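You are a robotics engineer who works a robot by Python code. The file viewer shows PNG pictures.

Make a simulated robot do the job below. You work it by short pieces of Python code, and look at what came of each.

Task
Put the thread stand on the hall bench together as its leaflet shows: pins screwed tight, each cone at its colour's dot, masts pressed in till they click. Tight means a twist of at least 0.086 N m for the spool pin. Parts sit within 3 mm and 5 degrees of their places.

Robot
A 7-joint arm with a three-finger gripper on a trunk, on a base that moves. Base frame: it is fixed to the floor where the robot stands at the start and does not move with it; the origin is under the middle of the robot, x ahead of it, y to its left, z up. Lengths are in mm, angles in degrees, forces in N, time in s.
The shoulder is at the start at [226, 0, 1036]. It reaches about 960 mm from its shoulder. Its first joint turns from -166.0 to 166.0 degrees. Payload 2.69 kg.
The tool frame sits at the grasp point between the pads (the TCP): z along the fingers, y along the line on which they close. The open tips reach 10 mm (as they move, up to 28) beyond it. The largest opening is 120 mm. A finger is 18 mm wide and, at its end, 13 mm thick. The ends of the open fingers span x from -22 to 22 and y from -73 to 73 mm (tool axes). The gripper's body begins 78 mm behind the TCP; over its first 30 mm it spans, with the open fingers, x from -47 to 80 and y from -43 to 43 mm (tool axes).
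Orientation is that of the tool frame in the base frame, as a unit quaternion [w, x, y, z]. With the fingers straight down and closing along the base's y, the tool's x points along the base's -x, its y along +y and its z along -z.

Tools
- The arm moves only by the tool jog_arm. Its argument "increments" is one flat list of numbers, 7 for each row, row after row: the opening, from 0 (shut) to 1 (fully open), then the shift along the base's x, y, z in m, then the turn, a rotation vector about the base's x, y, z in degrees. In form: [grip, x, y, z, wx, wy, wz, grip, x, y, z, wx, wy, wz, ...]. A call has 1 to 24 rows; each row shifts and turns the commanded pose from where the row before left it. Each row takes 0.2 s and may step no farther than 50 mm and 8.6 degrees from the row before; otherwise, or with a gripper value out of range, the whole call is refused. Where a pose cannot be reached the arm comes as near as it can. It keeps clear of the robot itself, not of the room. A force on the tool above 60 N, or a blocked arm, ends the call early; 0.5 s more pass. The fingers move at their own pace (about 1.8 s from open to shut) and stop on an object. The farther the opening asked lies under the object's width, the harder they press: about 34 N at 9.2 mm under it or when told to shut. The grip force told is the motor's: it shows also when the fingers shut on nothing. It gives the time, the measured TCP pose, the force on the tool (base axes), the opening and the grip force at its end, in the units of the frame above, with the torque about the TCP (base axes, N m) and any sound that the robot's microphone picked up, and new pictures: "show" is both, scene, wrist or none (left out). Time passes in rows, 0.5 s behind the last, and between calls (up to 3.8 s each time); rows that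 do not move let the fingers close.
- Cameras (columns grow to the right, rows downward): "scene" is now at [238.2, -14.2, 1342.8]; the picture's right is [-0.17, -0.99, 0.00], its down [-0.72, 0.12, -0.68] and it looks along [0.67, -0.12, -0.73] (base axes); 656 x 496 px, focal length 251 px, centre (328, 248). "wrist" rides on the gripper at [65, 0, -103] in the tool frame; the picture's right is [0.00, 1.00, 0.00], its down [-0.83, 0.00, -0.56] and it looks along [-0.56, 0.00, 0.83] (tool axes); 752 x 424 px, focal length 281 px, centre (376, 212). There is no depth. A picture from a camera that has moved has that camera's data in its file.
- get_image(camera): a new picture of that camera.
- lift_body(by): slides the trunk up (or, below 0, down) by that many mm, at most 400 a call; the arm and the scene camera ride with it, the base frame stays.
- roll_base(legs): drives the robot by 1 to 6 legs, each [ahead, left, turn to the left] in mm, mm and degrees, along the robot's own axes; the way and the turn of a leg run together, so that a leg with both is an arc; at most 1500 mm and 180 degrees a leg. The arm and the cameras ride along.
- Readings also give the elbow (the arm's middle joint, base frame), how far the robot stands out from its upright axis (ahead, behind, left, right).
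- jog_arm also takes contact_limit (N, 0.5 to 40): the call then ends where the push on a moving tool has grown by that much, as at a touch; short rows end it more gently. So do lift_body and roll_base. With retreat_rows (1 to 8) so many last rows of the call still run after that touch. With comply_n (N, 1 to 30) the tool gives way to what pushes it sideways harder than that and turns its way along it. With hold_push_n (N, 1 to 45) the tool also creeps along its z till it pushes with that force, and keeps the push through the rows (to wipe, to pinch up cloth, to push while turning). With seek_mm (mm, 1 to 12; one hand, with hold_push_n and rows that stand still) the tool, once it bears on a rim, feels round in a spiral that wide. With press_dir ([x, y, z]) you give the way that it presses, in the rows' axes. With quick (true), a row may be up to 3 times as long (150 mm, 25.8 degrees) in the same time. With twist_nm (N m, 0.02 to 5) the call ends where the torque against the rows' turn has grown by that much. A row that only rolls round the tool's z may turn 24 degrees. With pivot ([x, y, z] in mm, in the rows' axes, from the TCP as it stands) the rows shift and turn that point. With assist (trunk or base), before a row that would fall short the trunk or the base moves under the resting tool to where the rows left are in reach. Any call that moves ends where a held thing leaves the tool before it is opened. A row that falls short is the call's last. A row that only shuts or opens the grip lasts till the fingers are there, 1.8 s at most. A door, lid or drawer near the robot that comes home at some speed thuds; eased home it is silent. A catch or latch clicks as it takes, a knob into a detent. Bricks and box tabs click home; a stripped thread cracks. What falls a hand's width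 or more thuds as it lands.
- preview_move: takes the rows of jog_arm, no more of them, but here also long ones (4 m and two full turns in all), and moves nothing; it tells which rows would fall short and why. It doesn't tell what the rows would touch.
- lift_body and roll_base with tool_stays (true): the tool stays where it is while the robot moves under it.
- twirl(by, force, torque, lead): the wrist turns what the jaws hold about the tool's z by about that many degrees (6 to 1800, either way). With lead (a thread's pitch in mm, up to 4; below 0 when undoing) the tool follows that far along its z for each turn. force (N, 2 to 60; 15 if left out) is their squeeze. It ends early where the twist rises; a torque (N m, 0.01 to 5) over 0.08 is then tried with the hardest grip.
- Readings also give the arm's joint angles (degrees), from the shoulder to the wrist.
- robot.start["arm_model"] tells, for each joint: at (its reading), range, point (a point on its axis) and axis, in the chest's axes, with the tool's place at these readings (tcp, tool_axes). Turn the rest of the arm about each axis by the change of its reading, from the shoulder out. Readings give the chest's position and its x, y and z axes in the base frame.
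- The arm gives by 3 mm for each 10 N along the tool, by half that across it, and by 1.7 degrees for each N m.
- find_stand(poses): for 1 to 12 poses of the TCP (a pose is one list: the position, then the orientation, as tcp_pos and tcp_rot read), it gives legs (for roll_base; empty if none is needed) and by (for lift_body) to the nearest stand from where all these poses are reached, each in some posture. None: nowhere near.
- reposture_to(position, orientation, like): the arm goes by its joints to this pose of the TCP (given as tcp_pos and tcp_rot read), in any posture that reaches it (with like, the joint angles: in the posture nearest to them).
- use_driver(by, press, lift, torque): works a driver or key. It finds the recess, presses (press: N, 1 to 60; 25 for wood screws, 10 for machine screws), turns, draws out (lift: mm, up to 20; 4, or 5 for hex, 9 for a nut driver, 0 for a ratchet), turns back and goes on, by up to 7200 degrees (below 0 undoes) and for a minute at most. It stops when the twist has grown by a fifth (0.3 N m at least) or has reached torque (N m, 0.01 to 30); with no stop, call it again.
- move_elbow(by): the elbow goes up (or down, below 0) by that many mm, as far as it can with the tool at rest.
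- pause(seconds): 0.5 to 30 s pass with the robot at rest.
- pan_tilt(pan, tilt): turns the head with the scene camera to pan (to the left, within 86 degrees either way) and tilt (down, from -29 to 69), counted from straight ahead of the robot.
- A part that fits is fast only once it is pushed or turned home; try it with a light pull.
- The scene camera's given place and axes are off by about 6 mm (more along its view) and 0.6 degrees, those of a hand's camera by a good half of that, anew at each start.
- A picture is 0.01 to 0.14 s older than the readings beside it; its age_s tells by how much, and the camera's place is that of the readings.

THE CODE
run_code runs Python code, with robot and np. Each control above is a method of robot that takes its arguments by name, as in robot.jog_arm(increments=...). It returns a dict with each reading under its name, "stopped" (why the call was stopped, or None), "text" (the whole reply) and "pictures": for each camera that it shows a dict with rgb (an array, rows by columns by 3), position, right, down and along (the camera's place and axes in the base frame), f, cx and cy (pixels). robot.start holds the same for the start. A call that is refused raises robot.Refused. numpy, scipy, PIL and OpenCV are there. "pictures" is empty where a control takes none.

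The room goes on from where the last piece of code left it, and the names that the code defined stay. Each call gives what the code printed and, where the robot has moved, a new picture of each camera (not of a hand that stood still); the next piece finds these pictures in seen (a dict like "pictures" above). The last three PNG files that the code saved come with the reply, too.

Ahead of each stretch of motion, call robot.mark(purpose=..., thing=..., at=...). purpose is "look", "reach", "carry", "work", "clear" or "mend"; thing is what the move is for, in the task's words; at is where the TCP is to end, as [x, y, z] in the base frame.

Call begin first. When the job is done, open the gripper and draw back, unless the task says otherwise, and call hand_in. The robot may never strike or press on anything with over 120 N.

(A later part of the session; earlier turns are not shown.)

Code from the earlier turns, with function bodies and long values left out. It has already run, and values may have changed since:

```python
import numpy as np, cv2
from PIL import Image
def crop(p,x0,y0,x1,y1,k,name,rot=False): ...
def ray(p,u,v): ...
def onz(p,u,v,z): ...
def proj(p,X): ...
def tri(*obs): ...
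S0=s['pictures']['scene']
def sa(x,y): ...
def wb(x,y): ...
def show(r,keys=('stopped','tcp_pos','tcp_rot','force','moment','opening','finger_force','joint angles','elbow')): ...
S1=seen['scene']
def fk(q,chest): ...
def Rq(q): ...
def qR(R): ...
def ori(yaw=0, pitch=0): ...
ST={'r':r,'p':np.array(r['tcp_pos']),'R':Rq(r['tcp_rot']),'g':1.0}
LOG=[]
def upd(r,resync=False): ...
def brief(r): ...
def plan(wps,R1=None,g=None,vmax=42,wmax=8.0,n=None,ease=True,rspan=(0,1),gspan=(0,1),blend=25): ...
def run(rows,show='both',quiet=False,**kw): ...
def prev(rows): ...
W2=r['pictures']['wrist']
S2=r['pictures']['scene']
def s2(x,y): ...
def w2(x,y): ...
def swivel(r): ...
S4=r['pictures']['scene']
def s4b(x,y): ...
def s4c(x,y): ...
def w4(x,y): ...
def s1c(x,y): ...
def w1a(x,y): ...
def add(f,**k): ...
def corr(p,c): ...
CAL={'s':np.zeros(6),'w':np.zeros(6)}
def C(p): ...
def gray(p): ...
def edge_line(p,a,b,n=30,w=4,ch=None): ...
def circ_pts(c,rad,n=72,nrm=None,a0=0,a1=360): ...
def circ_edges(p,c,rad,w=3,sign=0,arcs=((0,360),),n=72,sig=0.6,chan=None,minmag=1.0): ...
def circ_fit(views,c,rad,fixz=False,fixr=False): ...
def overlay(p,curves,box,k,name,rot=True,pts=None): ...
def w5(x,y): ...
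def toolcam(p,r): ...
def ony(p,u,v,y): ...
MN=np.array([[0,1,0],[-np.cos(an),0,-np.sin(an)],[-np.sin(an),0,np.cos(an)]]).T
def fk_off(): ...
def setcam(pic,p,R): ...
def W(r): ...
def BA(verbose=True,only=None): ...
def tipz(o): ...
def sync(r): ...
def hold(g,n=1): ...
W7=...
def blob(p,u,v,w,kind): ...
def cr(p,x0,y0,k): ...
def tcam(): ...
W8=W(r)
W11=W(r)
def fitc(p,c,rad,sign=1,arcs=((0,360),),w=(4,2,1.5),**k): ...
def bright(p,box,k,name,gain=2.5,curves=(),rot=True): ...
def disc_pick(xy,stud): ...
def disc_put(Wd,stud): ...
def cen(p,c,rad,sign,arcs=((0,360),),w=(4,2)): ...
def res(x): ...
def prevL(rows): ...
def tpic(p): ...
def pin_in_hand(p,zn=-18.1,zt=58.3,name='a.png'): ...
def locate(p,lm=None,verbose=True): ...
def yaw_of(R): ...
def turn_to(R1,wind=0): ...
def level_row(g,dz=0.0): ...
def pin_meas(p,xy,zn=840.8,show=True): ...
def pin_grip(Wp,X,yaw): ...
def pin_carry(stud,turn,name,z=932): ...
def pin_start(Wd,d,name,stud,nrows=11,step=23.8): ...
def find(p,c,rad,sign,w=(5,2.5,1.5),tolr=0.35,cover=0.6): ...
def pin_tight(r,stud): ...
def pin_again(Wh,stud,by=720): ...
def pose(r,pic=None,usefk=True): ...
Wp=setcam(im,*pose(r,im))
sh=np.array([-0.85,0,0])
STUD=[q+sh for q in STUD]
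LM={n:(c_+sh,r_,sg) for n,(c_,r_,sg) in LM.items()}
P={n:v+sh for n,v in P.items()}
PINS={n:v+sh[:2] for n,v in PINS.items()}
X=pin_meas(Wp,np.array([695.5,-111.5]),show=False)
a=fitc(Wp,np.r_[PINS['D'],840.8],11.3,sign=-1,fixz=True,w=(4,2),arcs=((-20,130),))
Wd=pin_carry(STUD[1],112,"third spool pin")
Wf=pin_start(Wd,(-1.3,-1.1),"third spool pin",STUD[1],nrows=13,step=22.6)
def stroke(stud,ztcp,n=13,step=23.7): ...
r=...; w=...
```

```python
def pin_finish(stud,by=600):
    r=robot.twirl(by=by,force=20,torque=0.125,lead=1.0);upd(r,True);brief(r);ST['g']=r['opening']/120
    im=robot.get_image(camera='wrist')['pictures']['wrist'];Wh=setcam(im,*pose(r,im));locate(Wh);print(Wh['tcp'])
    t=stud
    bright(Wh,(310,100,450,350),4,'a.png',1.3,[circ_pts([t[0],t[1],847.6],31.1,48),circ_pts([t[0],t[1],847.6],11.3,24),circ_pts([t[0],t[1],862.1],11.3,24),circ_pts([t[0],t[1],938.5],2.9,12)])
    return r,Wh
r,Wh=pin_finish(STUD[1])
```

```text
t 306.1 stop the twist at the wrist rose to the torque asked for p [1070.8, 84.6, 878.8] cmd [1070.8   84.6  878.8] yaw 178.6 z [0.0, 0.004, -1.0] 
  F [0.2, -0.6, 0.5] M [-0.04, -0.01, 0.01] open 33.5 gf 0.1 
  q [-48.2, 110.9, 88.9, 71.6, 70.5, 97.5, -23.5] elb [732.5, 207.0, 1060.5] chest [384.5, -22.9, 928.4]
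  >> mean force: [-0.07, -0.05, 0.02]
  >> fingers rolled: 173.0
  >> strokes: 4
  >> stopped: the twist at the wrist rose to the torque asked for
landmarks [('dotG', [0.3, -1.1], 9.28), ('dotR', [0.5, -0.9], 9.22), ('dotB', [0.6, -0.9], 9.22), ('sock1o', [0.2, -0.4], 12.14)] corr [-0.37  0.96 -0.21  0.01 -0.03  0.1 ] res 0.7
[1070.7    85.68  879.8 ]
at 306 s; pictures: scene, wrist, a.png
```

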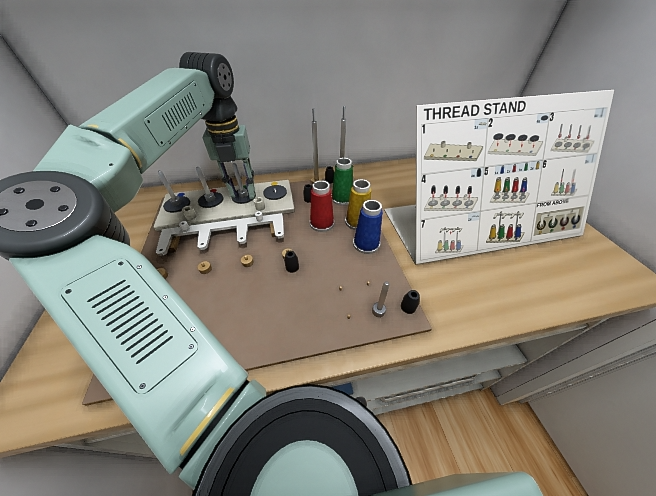

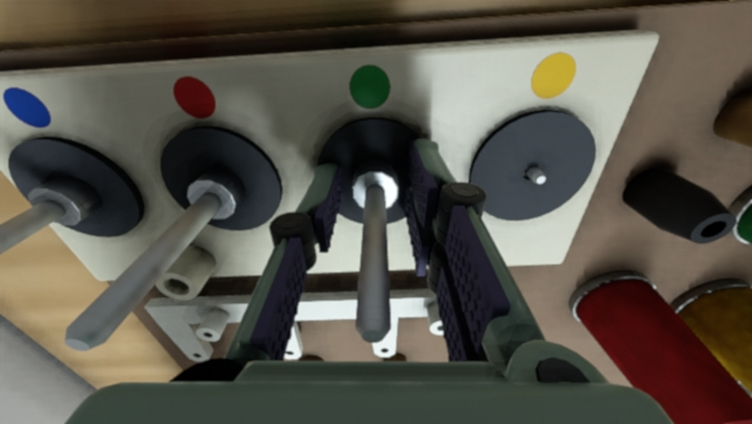

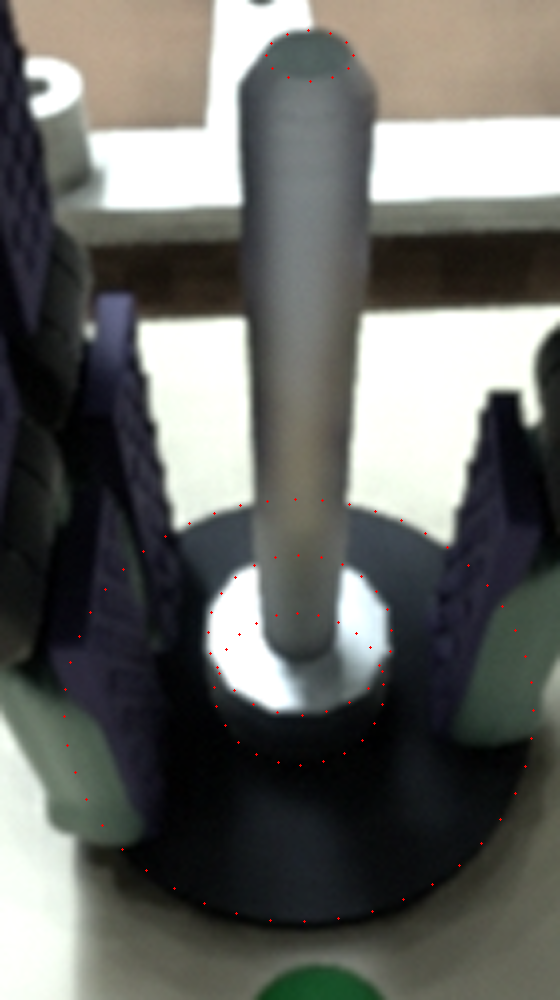

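```python
ST['p'],ST['R']=Wh['tcp'].copy(),Wh['R']
xy=np.array([698.2,-166.5]);p=ST['p'].copy()
robot.mark(purpose="reach",thing="fourth spool pin",at=[xy[0],xy[1],859])
rows=plan([[p[0],p[1],1000],[xy[0],xy[1],985],[xy[0],xy[1],888]],R1=ori(180),g=36/120,vmax=45,wmax=8.3,blend=26,rspan=(0.15,0.9))
t=prev(rows);print(len(rows),t);assert t=='every row is in reach',t
r=run(rows);Wp=W(r);Sp=r['pictures']['scene'];print(Wp['tcp'])
X=pin_meas(Wp,xy,show=False)
assert np.abs(X[:2]-xy).max()<3
Wg=pin_grip(Wp,X,180)
```

```text
17 every row is in reach
t 310.0 stop None p [699.0, -167.1, 887.8] cmd [ 698.2 -166.5  888. ] yaw 179.5 z [0.004, -0.002, -1.0] 
  F [0.0, 0.1, -0.9] M [-0.02, 0.01, -0.04] open 35.6 gf 0.0 
  q [-45.5, 111.0, 56.8, 138.2, 51.8, 94.1, -100.1] elb [736.4, 188.9, 1075.9] chest [384.3, -22.8, 928.9]
  >> joints allow a turn about the tool's z of: [280.0, -80.0]
[ 698.76 -166.63  888.23]
nut (array([ 698.09, -166.47,  840.8 ]), np.float64(11.279447812981884), np.float64(0.18946689425180072)) tip (array([ 697.42, -166.65,  917.2 ]), 2.9, np.float64(0.1092253641560118)) joint [ 698.21 -166.57  841.5 ] rel [ -0.54   0.07 -46.74]
nut (array([ 698.14, -166.3 ,  841.11]), np.float64(11.345292640853414), np.float64(0.23126085115761955)) tip (array([ 698.1 , -166.51,  917.51]), 2.9, np.float64(0.20905396609339805)) joint [ 698.15 -166.42  841.14] rel [  0.95   0.12 -18.17]
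rest [0.95 0.52 0.03] [0.8, -1.1, 0.0]
t 311.9 stop None p [696.6, -166.9, 859.3] cmd [ 698.15 -166.02  859.31] yaw 179.5 z [0.002, -0.0, -1.0] 
  F [-0.2, 0.2, 0.2] M [-0.01, 0.0, 0.02] open 22.0 gf 25.6 
  q [-45.4, 110.0, 61.0, 141.1, 55.4, 91.1, -100.9] elb [740.0, 191.8, 1069.3] chest [384.5, -22.9, 928.8]
  >> joints allow a turn about the tool's z of: [280.0, -80.0]
at 312 s; pictures: scene, wrist
```

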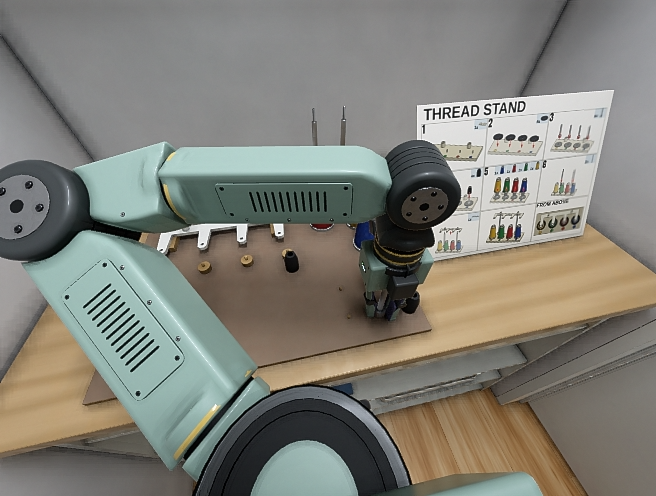

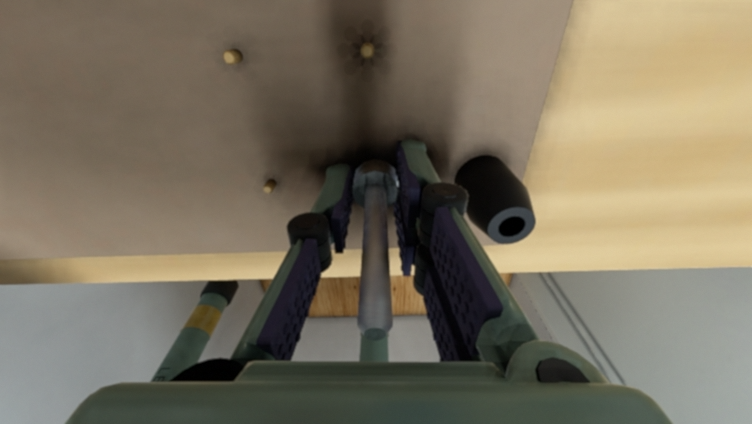

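```python
seenk=set()
for L in LOG:
    if L['tcp_pos'][0]>1000:
        y=round(yaw_of(Rq(L['tcp_rot'])))
        if y not in seenk: seenk.add(y);print(y,round(L['stands out'][0]+L['robot x, y, heading'][0]-L['tcp_pos'][0],1))
Sx=ST['r']['pictures']['scene'];crop(Sx,340,130,480,330,6,'a.png')
```

```text
0 56.0
12 54.4
-88 46.7
14 52.7
-148 85.6
10 53.5
9 52.7
-147 82.4
-68 52.6
-2 52.8
-54 52.6
179 91.9
Traceback (most recent call last):
  File "code66", line 7, in <module>
    Sx=ST['r']['pictures']['scene'];crop(Sx,340,130,480,330,6,'a.png')
       ~~~~~~~~~~~~~~~~~~~^^^^^^^^^
KeyError: 'scene'
at 312 s; pictures: none, as the robot has not moved
```

```python
p=ST['p'].copy();stud=STUD[0]
robot.mark(purpose="carry",thing="fourth spool pin",at=[stud[0],stud[1],885])
rows=plan([[p[0],p[1],932],[915,8,932],[stud[0]-1,stud[1]-0.5,932],[stud[0]-1,stud[1]-0.5,897]],R1=np.array([0,0,108.]),vmax=36,wmax=8.4,blend=30,rspan=(0.14,0.92))
tt=prevL(rows);print(len(rows),tt);assert tt=='every row is in reach'
r=run(rows);Wd=W(r);locate(Wd);print(Wd['tcp'],STUD[0])
pin_in_hand(Wd)
```

```text
19 every row is in reach
t 316.2 stop None p [1074.3, 3.6, 896.6] cmd [1072.95    3.1   897.  ] yaw -72.5 z [0.002, -0.001, -1.0] 
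  F [-0.5, -0.6, 0.1] M [-0.03, 0.01, 0.03] open 22.0 gf 25.1 
  q [-41.1, 114.2, 90.3, 72.0, 66.7, 97.0, -139.8] elb [755.8, 164.2, 1074.0] chest [383.6, -23.8, 927.2]
  >> joints allow a turn about the tool's z of: [310.0, -30.0]
landmarks [('dotG', [0.2, -0.4], 9.24), ('sock2o', [0.4, 0.3], 11.99)] corr [-0.07  0.1   0.49  0.02  0.    0.21] res 0.4
[1073.1     3.22  897.1 ] [1073.95    3.6   843.7 ]
[(-5, np.float64(-1.11), np.float64(8.5)), (5, np.float64(0.49), np.float64(9.64)), (15, np.float64(0.57), np.float64(9.83)), (25, np.float64(0.62), np.float64(9.88)), (35, np.float64(0.66), np.float64(9.64)), (45, np.float64(0.57), np.float64(9.65))]
at 316 s; pictures: scene, wrist, a.png
```

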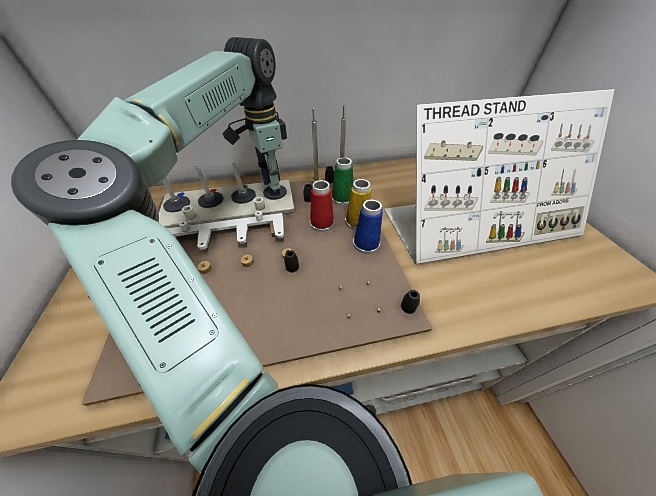

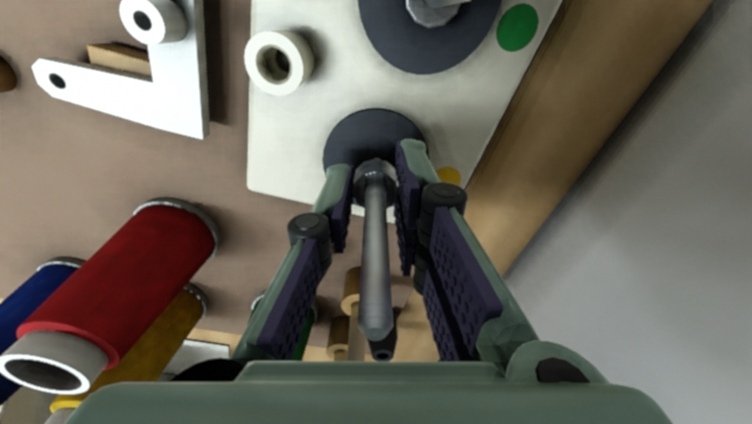

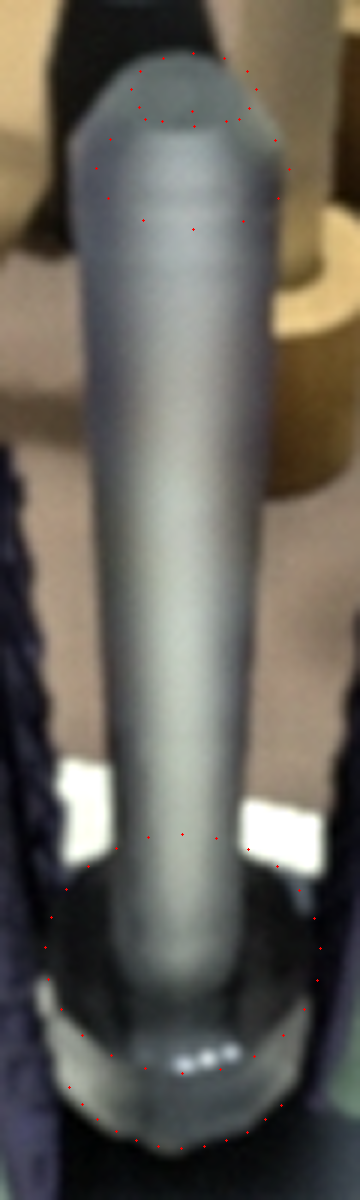

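```python
Wf=pin_start(Wd,(0.45,0.25),"fourth spool pin",STUD[0],nrows=13,step=22.8)
ok=Wf['tcp'][2]<884 and ST['r']['joint angles'][6]>140
print(ok)
if ok:
    r,w=stroke(STUD[0],883.0)
    if not r['stopped']: r,w=stroke(STUD[0],882.6)
```

```text
t 318.1 stop stopped in row 6: the force on the tool changed by as much as was asked; the commanded pose now lies on the row's line, as far along as the tool got p [1074.3, 1.3, 882.6] cmd [1074.3    1.3  882.6] yaw -72.5 z [0.0, 0.0, -1.0] 
  F [0.3, -0.8, 0.7] M [0.01, 0.04, -0.02] open 22.0 gf 24.8 
  q [-41.3, 113.3, 90.9, 73.1, 67.3, 95.8, -140.2] elb [755.8, 167.3, 1067.5] chest [383.7, -23.8, 927.2]
  >> joints allow a turn about the tool's z of: [310.0, -30.0]
  >> stopped in row 6: the force on the tool changed by as much as was asked; the commanded pose now lies on the row's line, as far along as the tool got
landmarks [('sock2o', [0.5, -0.8], 12.02)] corr [-0.48  0.78 -0.01  0.    0.   -0.01] res 0.1
touch [1073.37    2.91  883.32] axis off [0.58 0.69]
t 321.8 stop None p [1073.6, 2.2, 881.8] cmd [1073.6    2.2  881.8] yaw -9.1 z [-0.002, 0.002, -1.0] 
  F [1.4, -0.3, 3.4] M [-0.12, -0.03, -0.01] open 22.0 gf 24.4 
  q [-39.7, 101.5, 75.4, 73.0, 82.9, 107.2, 153.2] elb [773.6, 175.7, 1005.7] chest [383.5, -23.8, 927.2]
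  >> joints allow a turn about the tool's z of: [20.0, -330.0]
landmarks [('dotG', [0.3, -0.7], 9.14), ('dotR', [0.4, -0.7], 9.07), ('sock2', [0.2, -0.4], 7.42)] corr [-0.1   0.52  0.06  0.01 -0.    0.14] res 0.4
[1074.04    2.79  882.47] sank 0.846316609137034 axis off [-0.09  0.81]
True
back: J7 -152.2 off [0.54 0.62 1.71] lean [0.19 0.07] [0.3, -0.3, -0.7] None
turn: J7 153.8 [1073.55    3.04  881.22] [-3.9, -2.9, -0.2] [0.04, 0.15, 0.05] 21.7 None
back: J7 -152.0 off [-0.23 -0.21  1.43] lean [0.16 0.11] [-0.3, -0.3, -0.1] None
turn: J7 153.5 [1073.85    3.05  881.73] [-0.5, -1.7, -0.8] [-0.01, -0.03, 0.02] 21.7 None
at 337 s; pictures: scene, wrist
```

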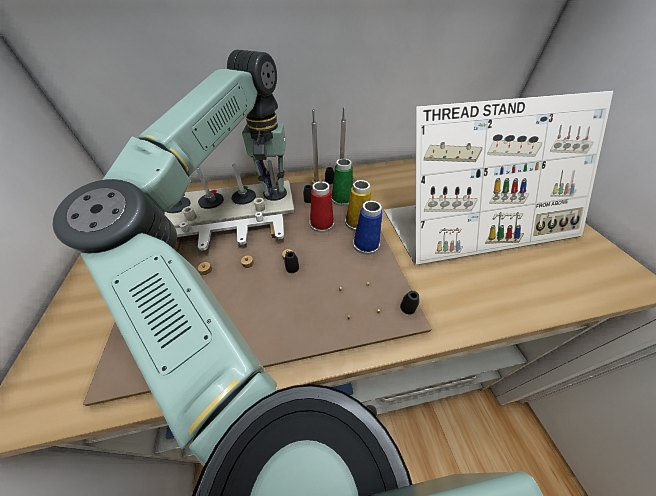

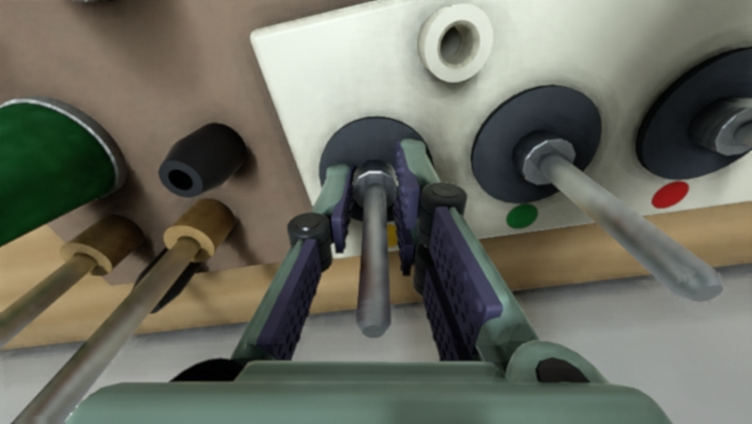

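```python
Wy=w
r,Wh=pin_finish(STUD[0])
```

```text
t 357.9 stop the twist at the wrist rose to the torque asked for p [1074.4, 2.5, 879.7] cmd [1074.4    2.5  879.7] yaw 53.6 z [0.002, 0.001, -1.0] 
  F [0.2, 0.8, -0.4] M [0.0, 0.01, -0.02] open 32.9 gf 0.0 
  q [-41.0, 106.3, 82.4, 73.6, 76.3, 101.4, 91.2] elb [766.5, 175.7, 1034.7] chest [383.7, -23.9, 930.7]
  >> mean force: [-0.11, -0.12, -0.17]
  >> fingers rolled: 135.0
  >> strokes: 3
  >> stopped: the twist at the wrist rose to the torque asked for
landmarks [('dotG', [0.5, -0.9], 9.02), ('sock2', [0.3, -0.5], 7.18), ('sock2o', [0.4, -0.7], 11.97)] corr [-0.32  0.68  0.    0.01 -0.    0.09] res 0.6
[1074.29    3.19  880.57]
at 358 s; pictures: scene, wrist, a.png
```

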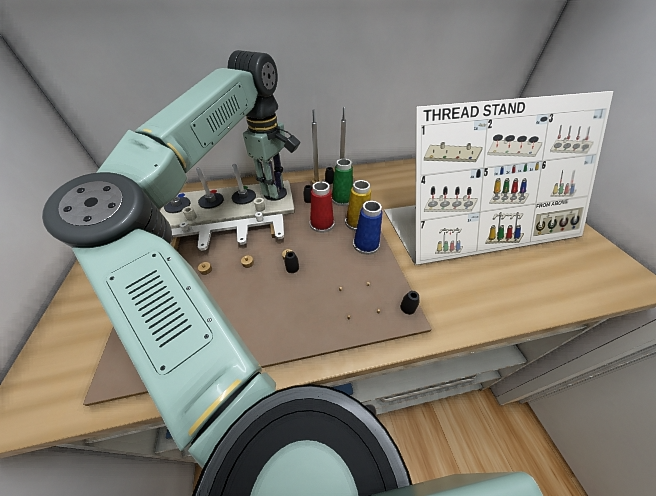

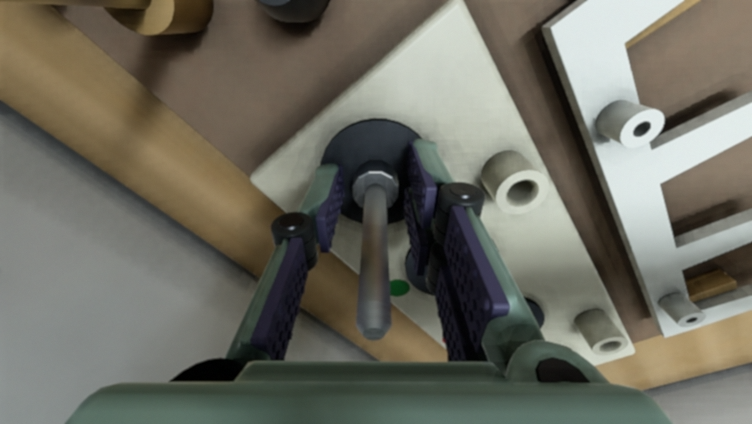

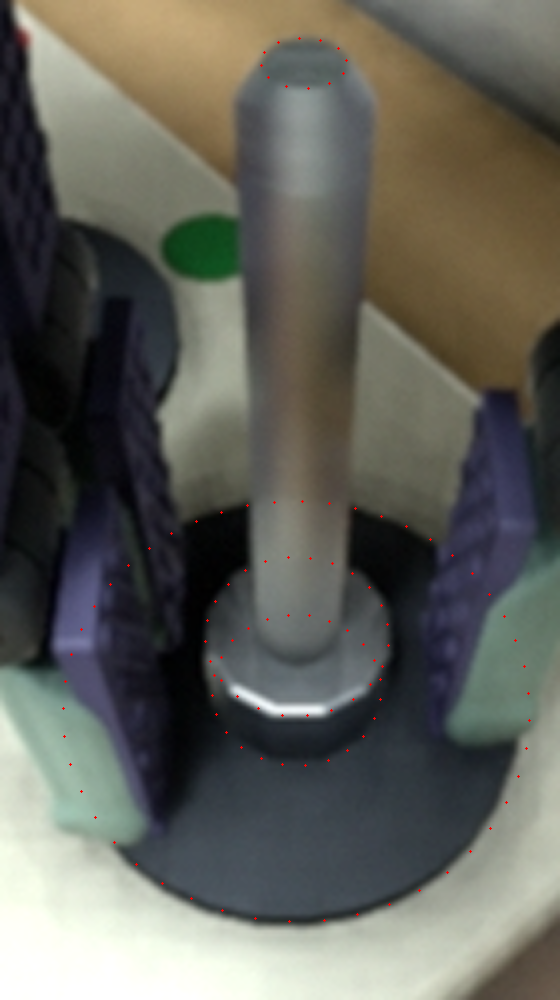

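```python
Sy=robot.get_image(camera='scene')['pictures']['scene']
for nm,p in (('W7',W7),('W8',W8),('W11',W11),('Wy',Wy)):
    for n,c0 in (('m1',P['m1base']),('m2',onz(C(W7),60+312/6,130+712/6,856.2))):
        try:
            a=fitc(p,c0,13,sign=0,fixz=True,w=(5,3,2),arcs=((60,250),));print(nm,n,a[:3],len(a[3]))
        except Exception as e_: pass
print('m2',onz(C(W7),60+312/6,130+712/6,856.2),'h4',P['h4'],onz(C(W7),60+577/6,130+970/6,869.7))
print('back edge',[onz(C(W11),u,v,822) for u,v in((100,316),(350,314.5),(700,309))])
crop(Sy,215,40,370,240,7,'a.png')
crop(Wy,0,90,260,424,4,'b.png')
```

```text
W7 m1 (array([1097.47, -113.03,  856.1 ]), np.float64(14.219419960403544), np.float64(0.12157907984228102)) 38
W7 m2 (array([1099.91, -183.32,  856.2 ]), np.float64(13.919128886745204), np.float64(0.06413547904764923)) 35
W8 m1 (array([1097.36, -113.45,  856.1 ]), np.float64(14.186298956945835), np.float64(0.11795768704687398)) 38
W8 m2 (array([1099.89, -183.71,  856.2 ]), np.float64(14.142066608184711), np.float64(0.08407933841352686)) 38
W11 m1 (array([1097.42, -113.09,  856.1 ]), np.float64(14.22695032017828), np.float64(0.11187033347956829)) 38
W11 m2 (array([1100.03, -183.74,  856.2 ]), np.float64(14.41340684021353), np.float64(0.10441622563341237)) 30
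Wy m1 (array([1097.65, -112.47,  856.1 ]), np.float64(14.234192223099445), np.float64(0.10377201061523775)) 38
Wy m2 (array([1100.29, -182.85,  856.2 ]), np.float64(14.16086159813216), np.float64(0.10287766355146605)) 36
m2 [1099.1  -183.16  856.2 ] h4 [1128.2  -154.86  870.29] [1128.77 -155.71  869.7 ]
back edge [array([1221.21, -239.45,  822.  ]), array([1217.27,  -17.96,  822.  ]), array([1207.26,  281.84,  822.  ])]
at 358 s; pictures: a.png, b.png
```

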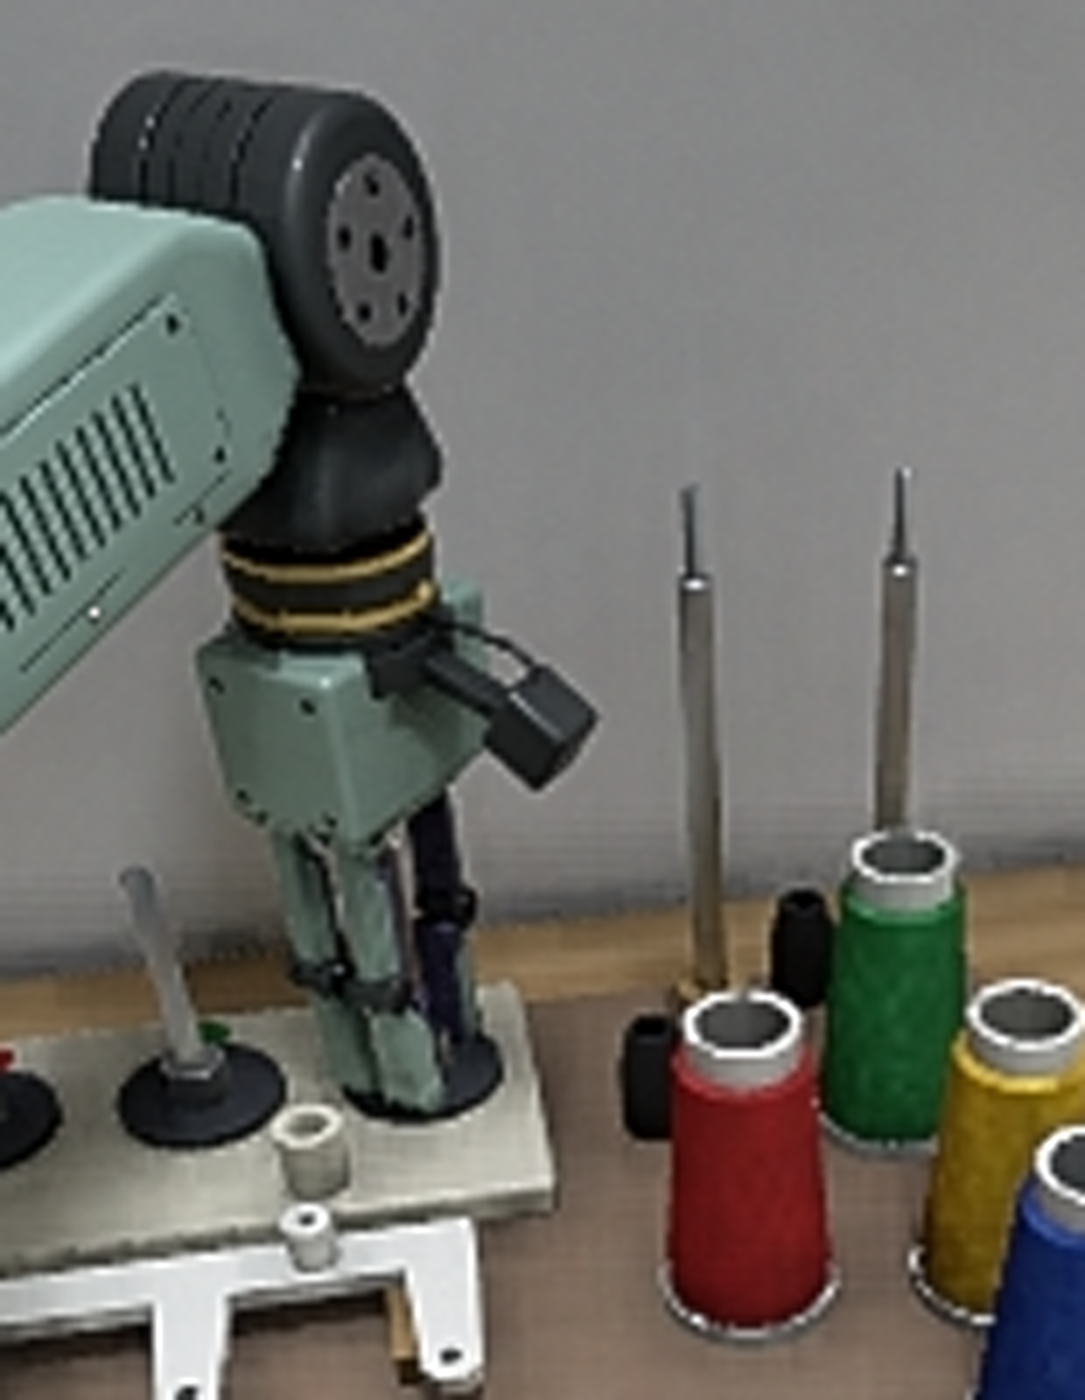

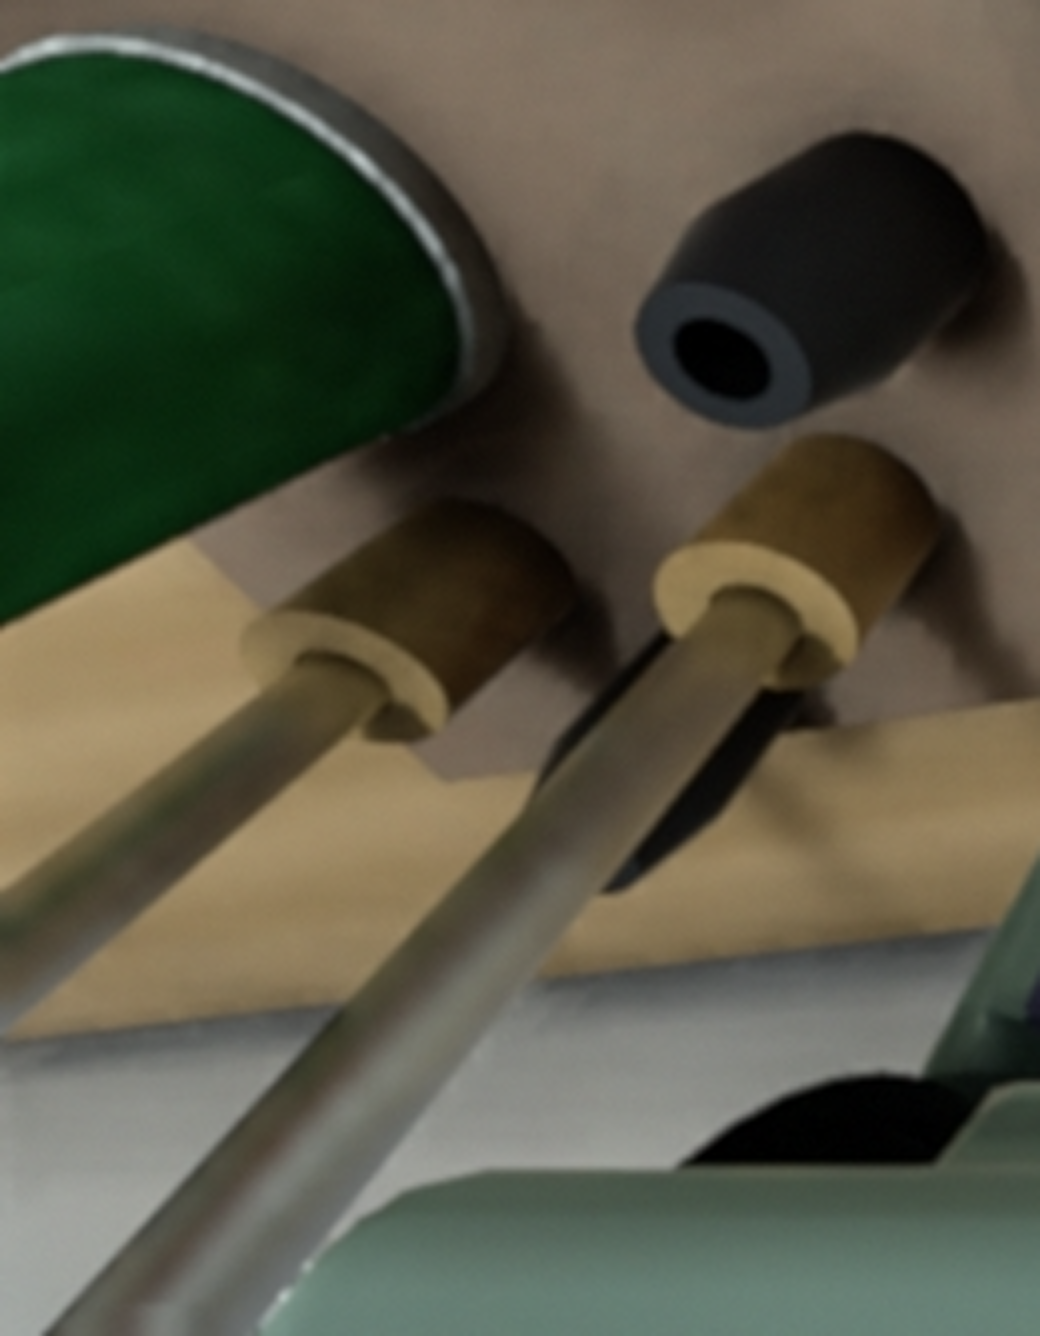

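```python
def box_edges(x0,x1,y0,y1,z0,z1,n=14,T=None):
    c=np.array([[x,y,z] for x in(x0,x1) for y in(y0,y1) for z in(z0,z1)],float);out=[]
    for i in range(8):
        for j in range(i):
            if (c[i]!=c[j]).sum()==1: out.append(np.linspace(c[i],c[j],n))
    return np.vstack(out)
def cam_box(n=10):
    b=box_edges(-13,13,-13,13,-26,2,n);return b@MN.T+tcam()['position']
def hand_curves(p,R):
    L=[box_edges(-30,30,-43,43,-143,-84),cam_box(),box_edges(-53,-30,-18,18,-165,-100,8)]
    return [R.apply(x)+p for x in L]
overlay(Sy,hand_curves(Wh['tcp'],Wh['R']),(230,95,315,205),12,'a.png',rot=False)
overlay(S2,hand_curves(W2['tcp'],W2['R']),(380,150,540,320),7,'b.png',rot=False)
overlay(Sp,hand_curves(Wp['tcp'],Wp['R']),(350,195,450,330),9,'c.png',rot=False)
# wall corner lines
def corner(obs):
    A=[];b=[]
    for p,u,v in obs:
        o,d=ray(C(p),u,v);n=np.array([-d[1],d[0]]);n/=np.linalg.norm(n);A.append(n);b.append(n@o[:2])
    return np.linalg.lstsq(np.array(A),np.array(b),rcond=None)[0]
print(corner([(S0,71,2),(S0,164,168),(S1,24,2),(S1,158,208),(S4,2,40),(S4,138,216)]))
print(corner([(S0,507,2),(S0,478,75),(S1,594,2),(S4,568,2),(S4,497,146)]))
```

```text
[1200.05  453.66]
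[1238.21 -763.97]
at 358 s; pictures: a.png, b.png, c.png
```

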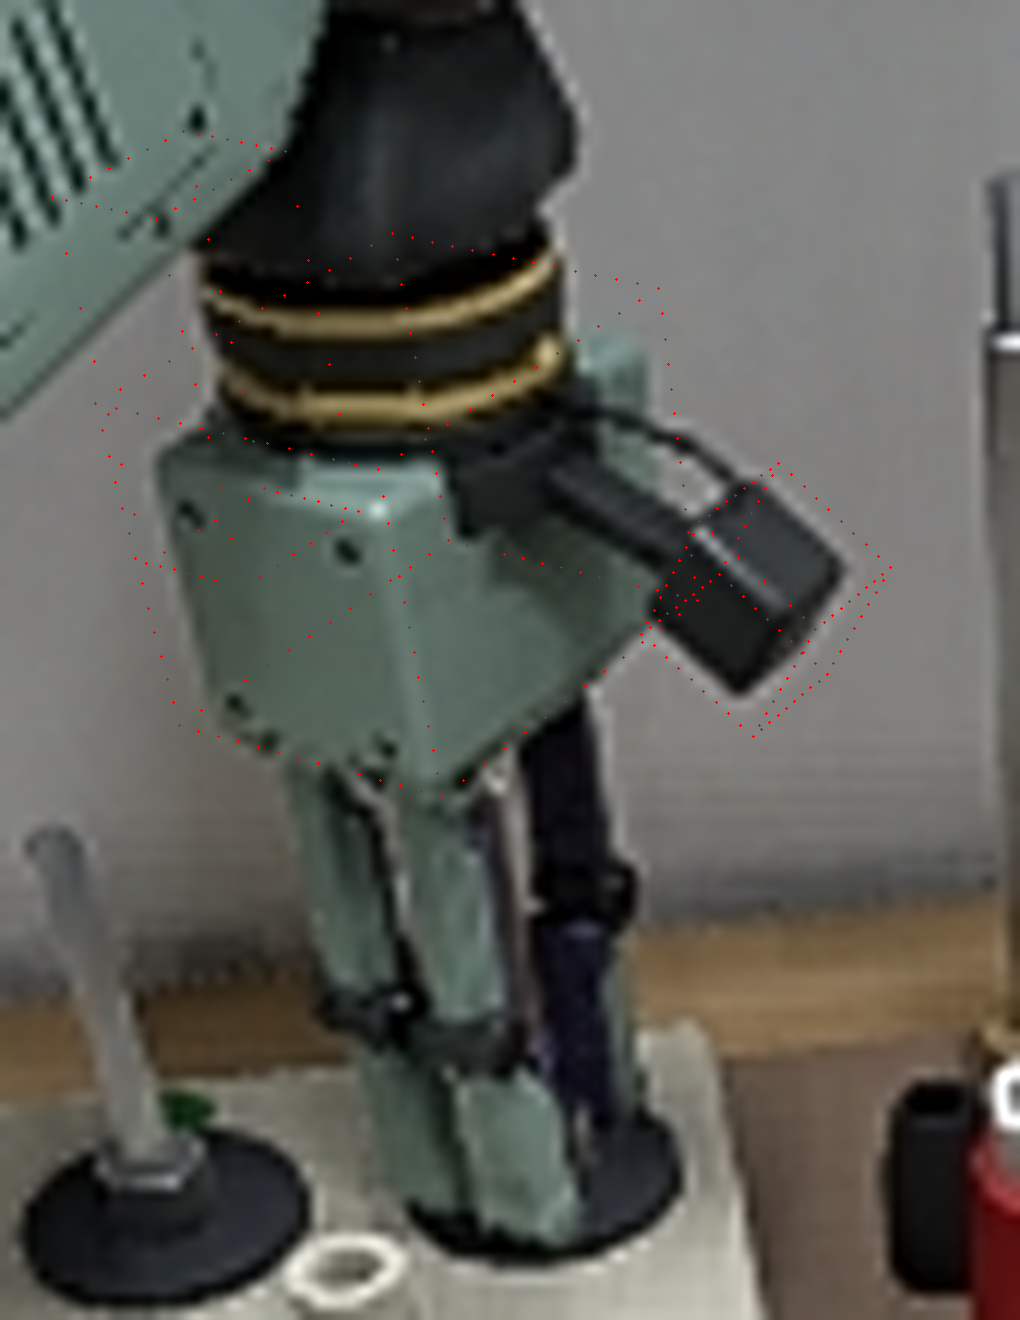

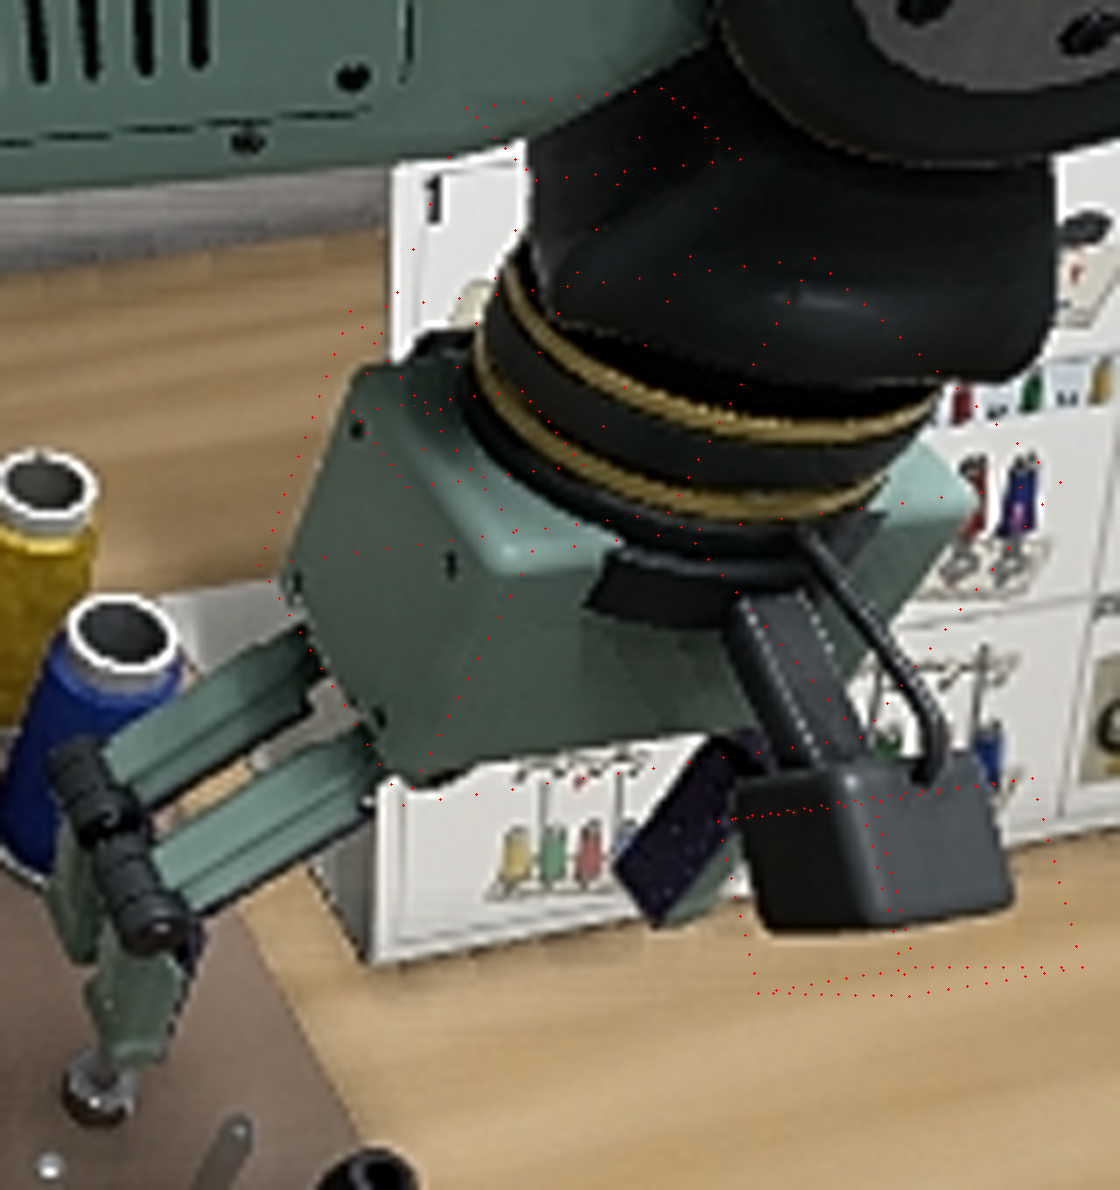

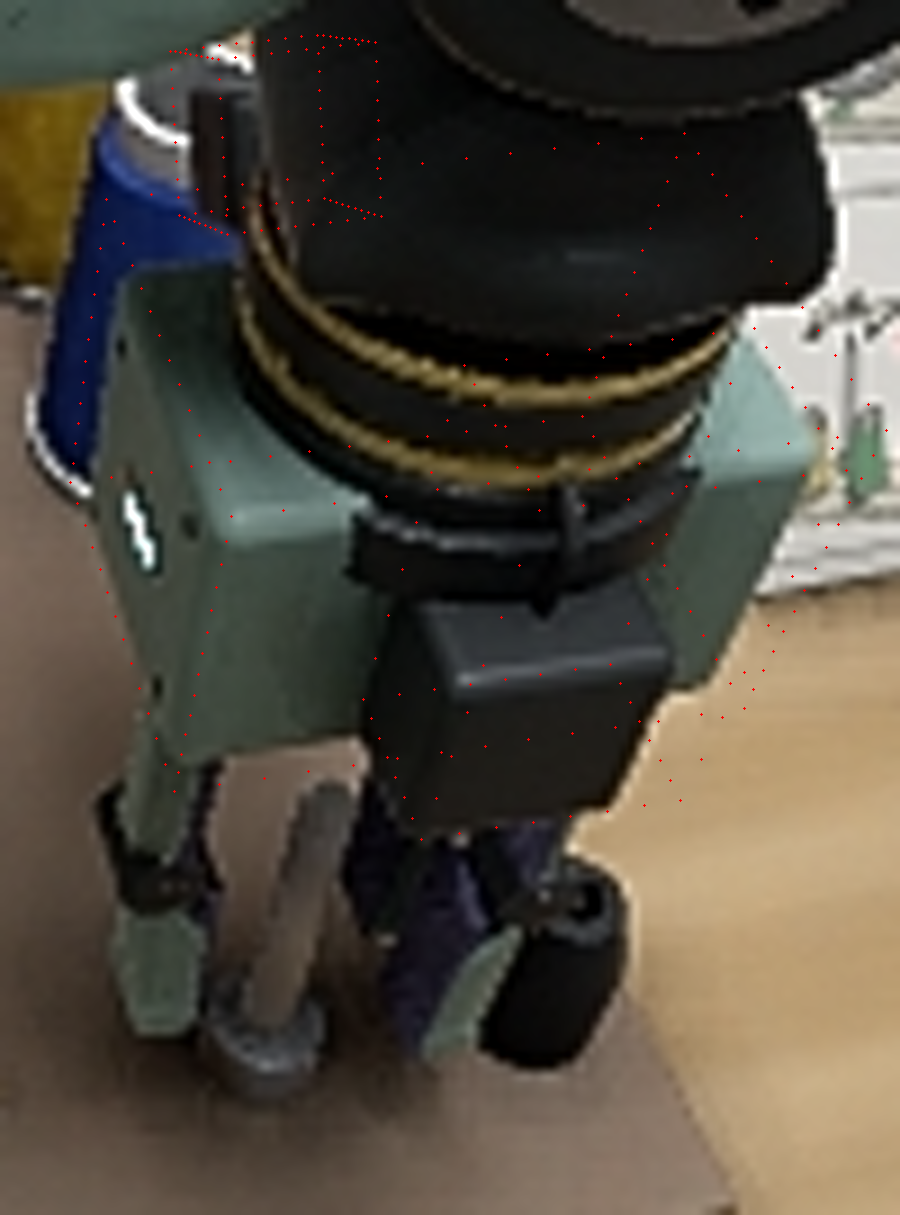

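```python
robot.mark(purpose="clear",thing="fourth spool pin",at=[1074,3,985])
r=robot.lift_body(by=105);upd(r,True);brief(r)
im=robot.get_image(camera='wrist')['pictures']['wrist'];Wu=setcam(im,*pose(r,im));locate(Wu)
Su=robot.get_image(camera='scene')['pictures']['scene']
ST['p'],ST['R']=Wu['tcp'].copy(),Wu['R']
xy=np.array([826,-22.]);p=ST['p'].copy()
robot.mark(purpose="reach",thing="first cone holder",at=[xy[0],xy[1],867])
rows=plan([[xy[0]+20,xy[1],975],[xy[0],xy[1],908]],R1=ori(20),g=42/120,vmax=45,wmax=8.3,blend=45,rspan=(0.1,0.9))
t=prev(rows);print(len(rows),t);assert t=='every row is in reach',t
r=run(rows);Wp=W(r);Sp=r['pictures']['scene'];print(Wp['tcp'])
crop(Wp,300,100,450,260,6,'a.png',True)
Image.fromarray(Wu['rgb']).save('b.png')
```

```text
t 359.8 stop None p [1075.3, 2.5, 984.7] cmd [1075.3    2.5  984.7] yaw 53.6 z [0.002, 0.001, -1.0] 
  F [0.7, -0.7, -0.6] M [-0.02, -0.02, -0.02] open 32.9 gf 0.0 
  q [-41.1, 106.0, 82.3, 73.8, 76.5, 101.5, 91.1] elb [765.3, 177.8, 1140.1] chest [386.0, -22.7, 1036.9]
landmarks [('dotY', [0.4, -0.8], 9.06), ('dotG', [0.4, -0.7], 8.89), ('sock2o', [0.3, -0.5], 12.06)] corr [-0.27  0.62 -0.08  0.01 -0.    0.06] res 0.4
9 every row is in reach
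t 362.0 stop None p [826.4, -23.4, 907.0] cmd [826. -22. 908.] yaw 19.5 z [0.004, 0.001, -1.0] 
  F [0.7, -0.6, 0.3] M [0.03, -0.01, 0.01] open 40.8 gf 0.1 
  q [-67.2, 97.1, 74.0, 131.9, 74.1, 96.8, 93.6] elb [653.2, 291.6, 1090.0] chest [385.9, -22.8, 1037.0]
  >> joints allow a turn about the tool's z of: [80.0, -150.0]
[826.66 -22.58 908.39]
at 362 s; pictures: scene, wrist, a.png, b.png
```

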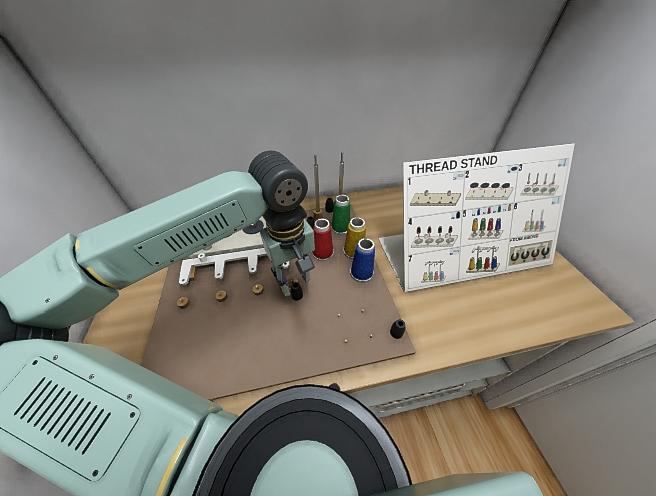

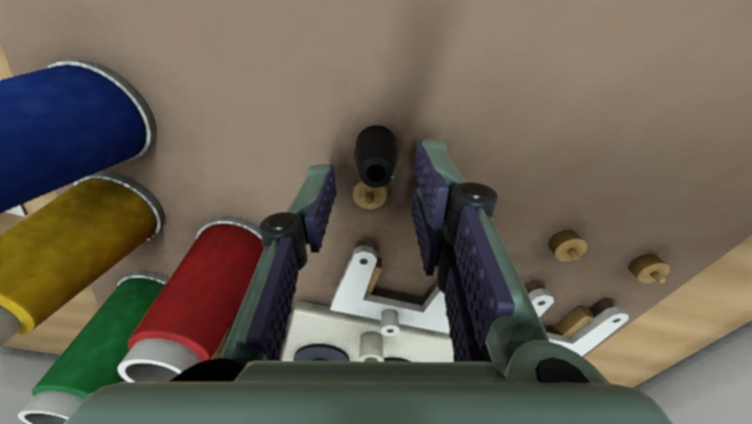

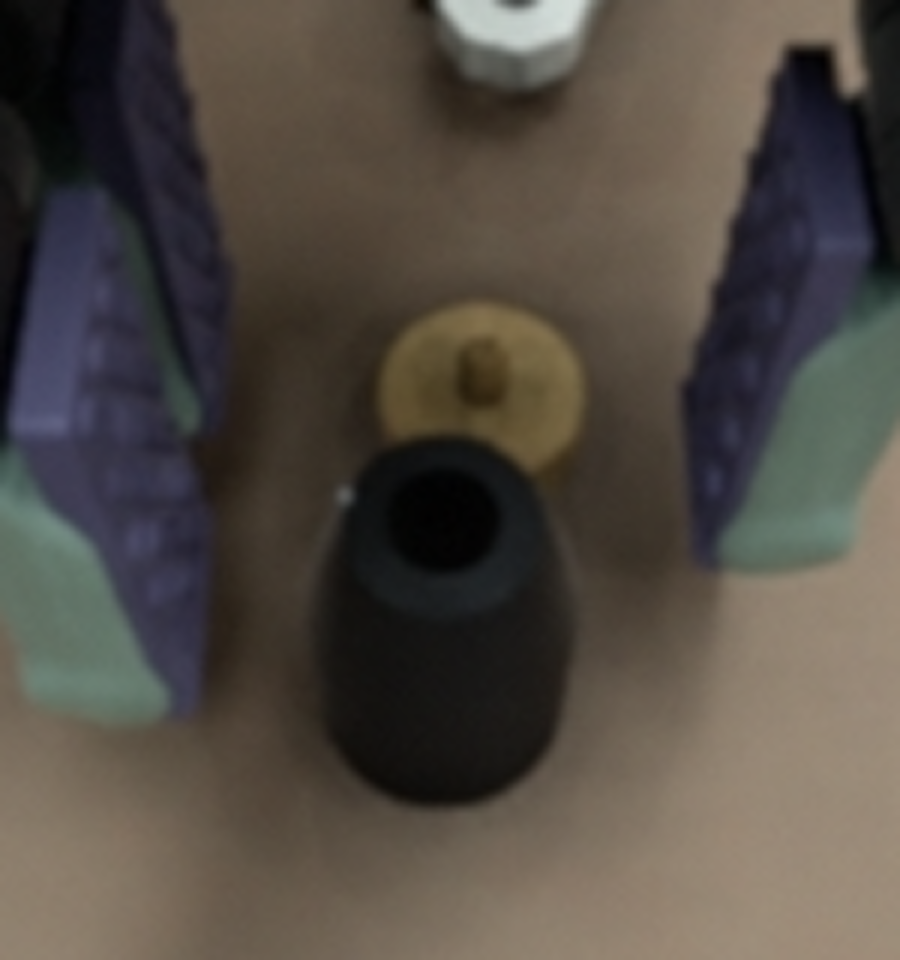

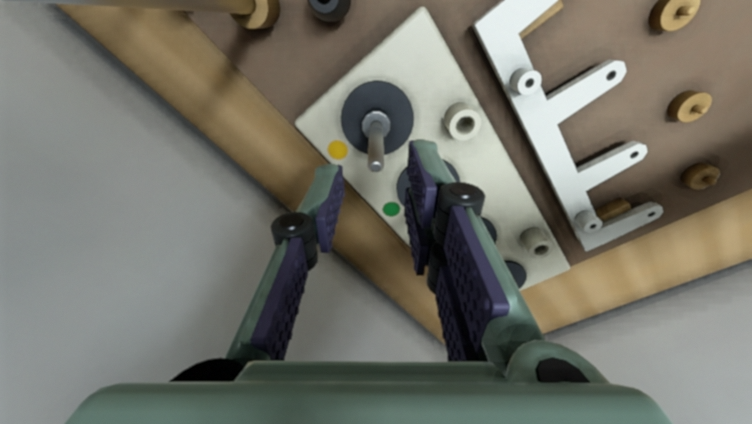

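```python
def boosted(p):
    q=dict(p);q['rgb']=np.sqrt(p['rgb'].astype(float)/255)*255;return q
def holder_meas(p,xy,zt=869.6,show=True,tag='a.png'):
    yw=yaw_of(p['R']);q=boosted(p)
    a=fitc(q,np.r_[xy,zt],5.2,sign=1,fixz=True,w=(5,3,1.5))
    b=fitc(p,np.r_[a[0][:2],zt-43.6],13,sign=1,fixz=True,fixr=True,w=(3,2),arcs=((yw+125,yw+235),))
    print('hole',a[:3],'foot',b[:3],'rel',a[0]-p['tcp'])
    if show: bright(p,(335,110,415,270),6,tag,2.2,[circ_pts(a[0],5.2,24),circ_pts(a[0],9.5,24),circ_pts(a[0]-[0,0,43.6],13,12,None,yw+100,yw+260),circ_pts(a[0]-[0,0,16],13,24)])
    return a[0],b[0]
X,Xb=holder_meas(Wp,[826.3,-22.2])
```

```text
hole (array([826.64, -21.86, 869.6 ]), np.float64(5.1378254521495705), np.float64(0.10479219409548056)) foot (array([826.4 , -21.97, 826.  ]), 13, np.float64(0.10491155842184496)) rel [ -0.02   0.72 -38.79]
at 362 s; pictures: a.png
```

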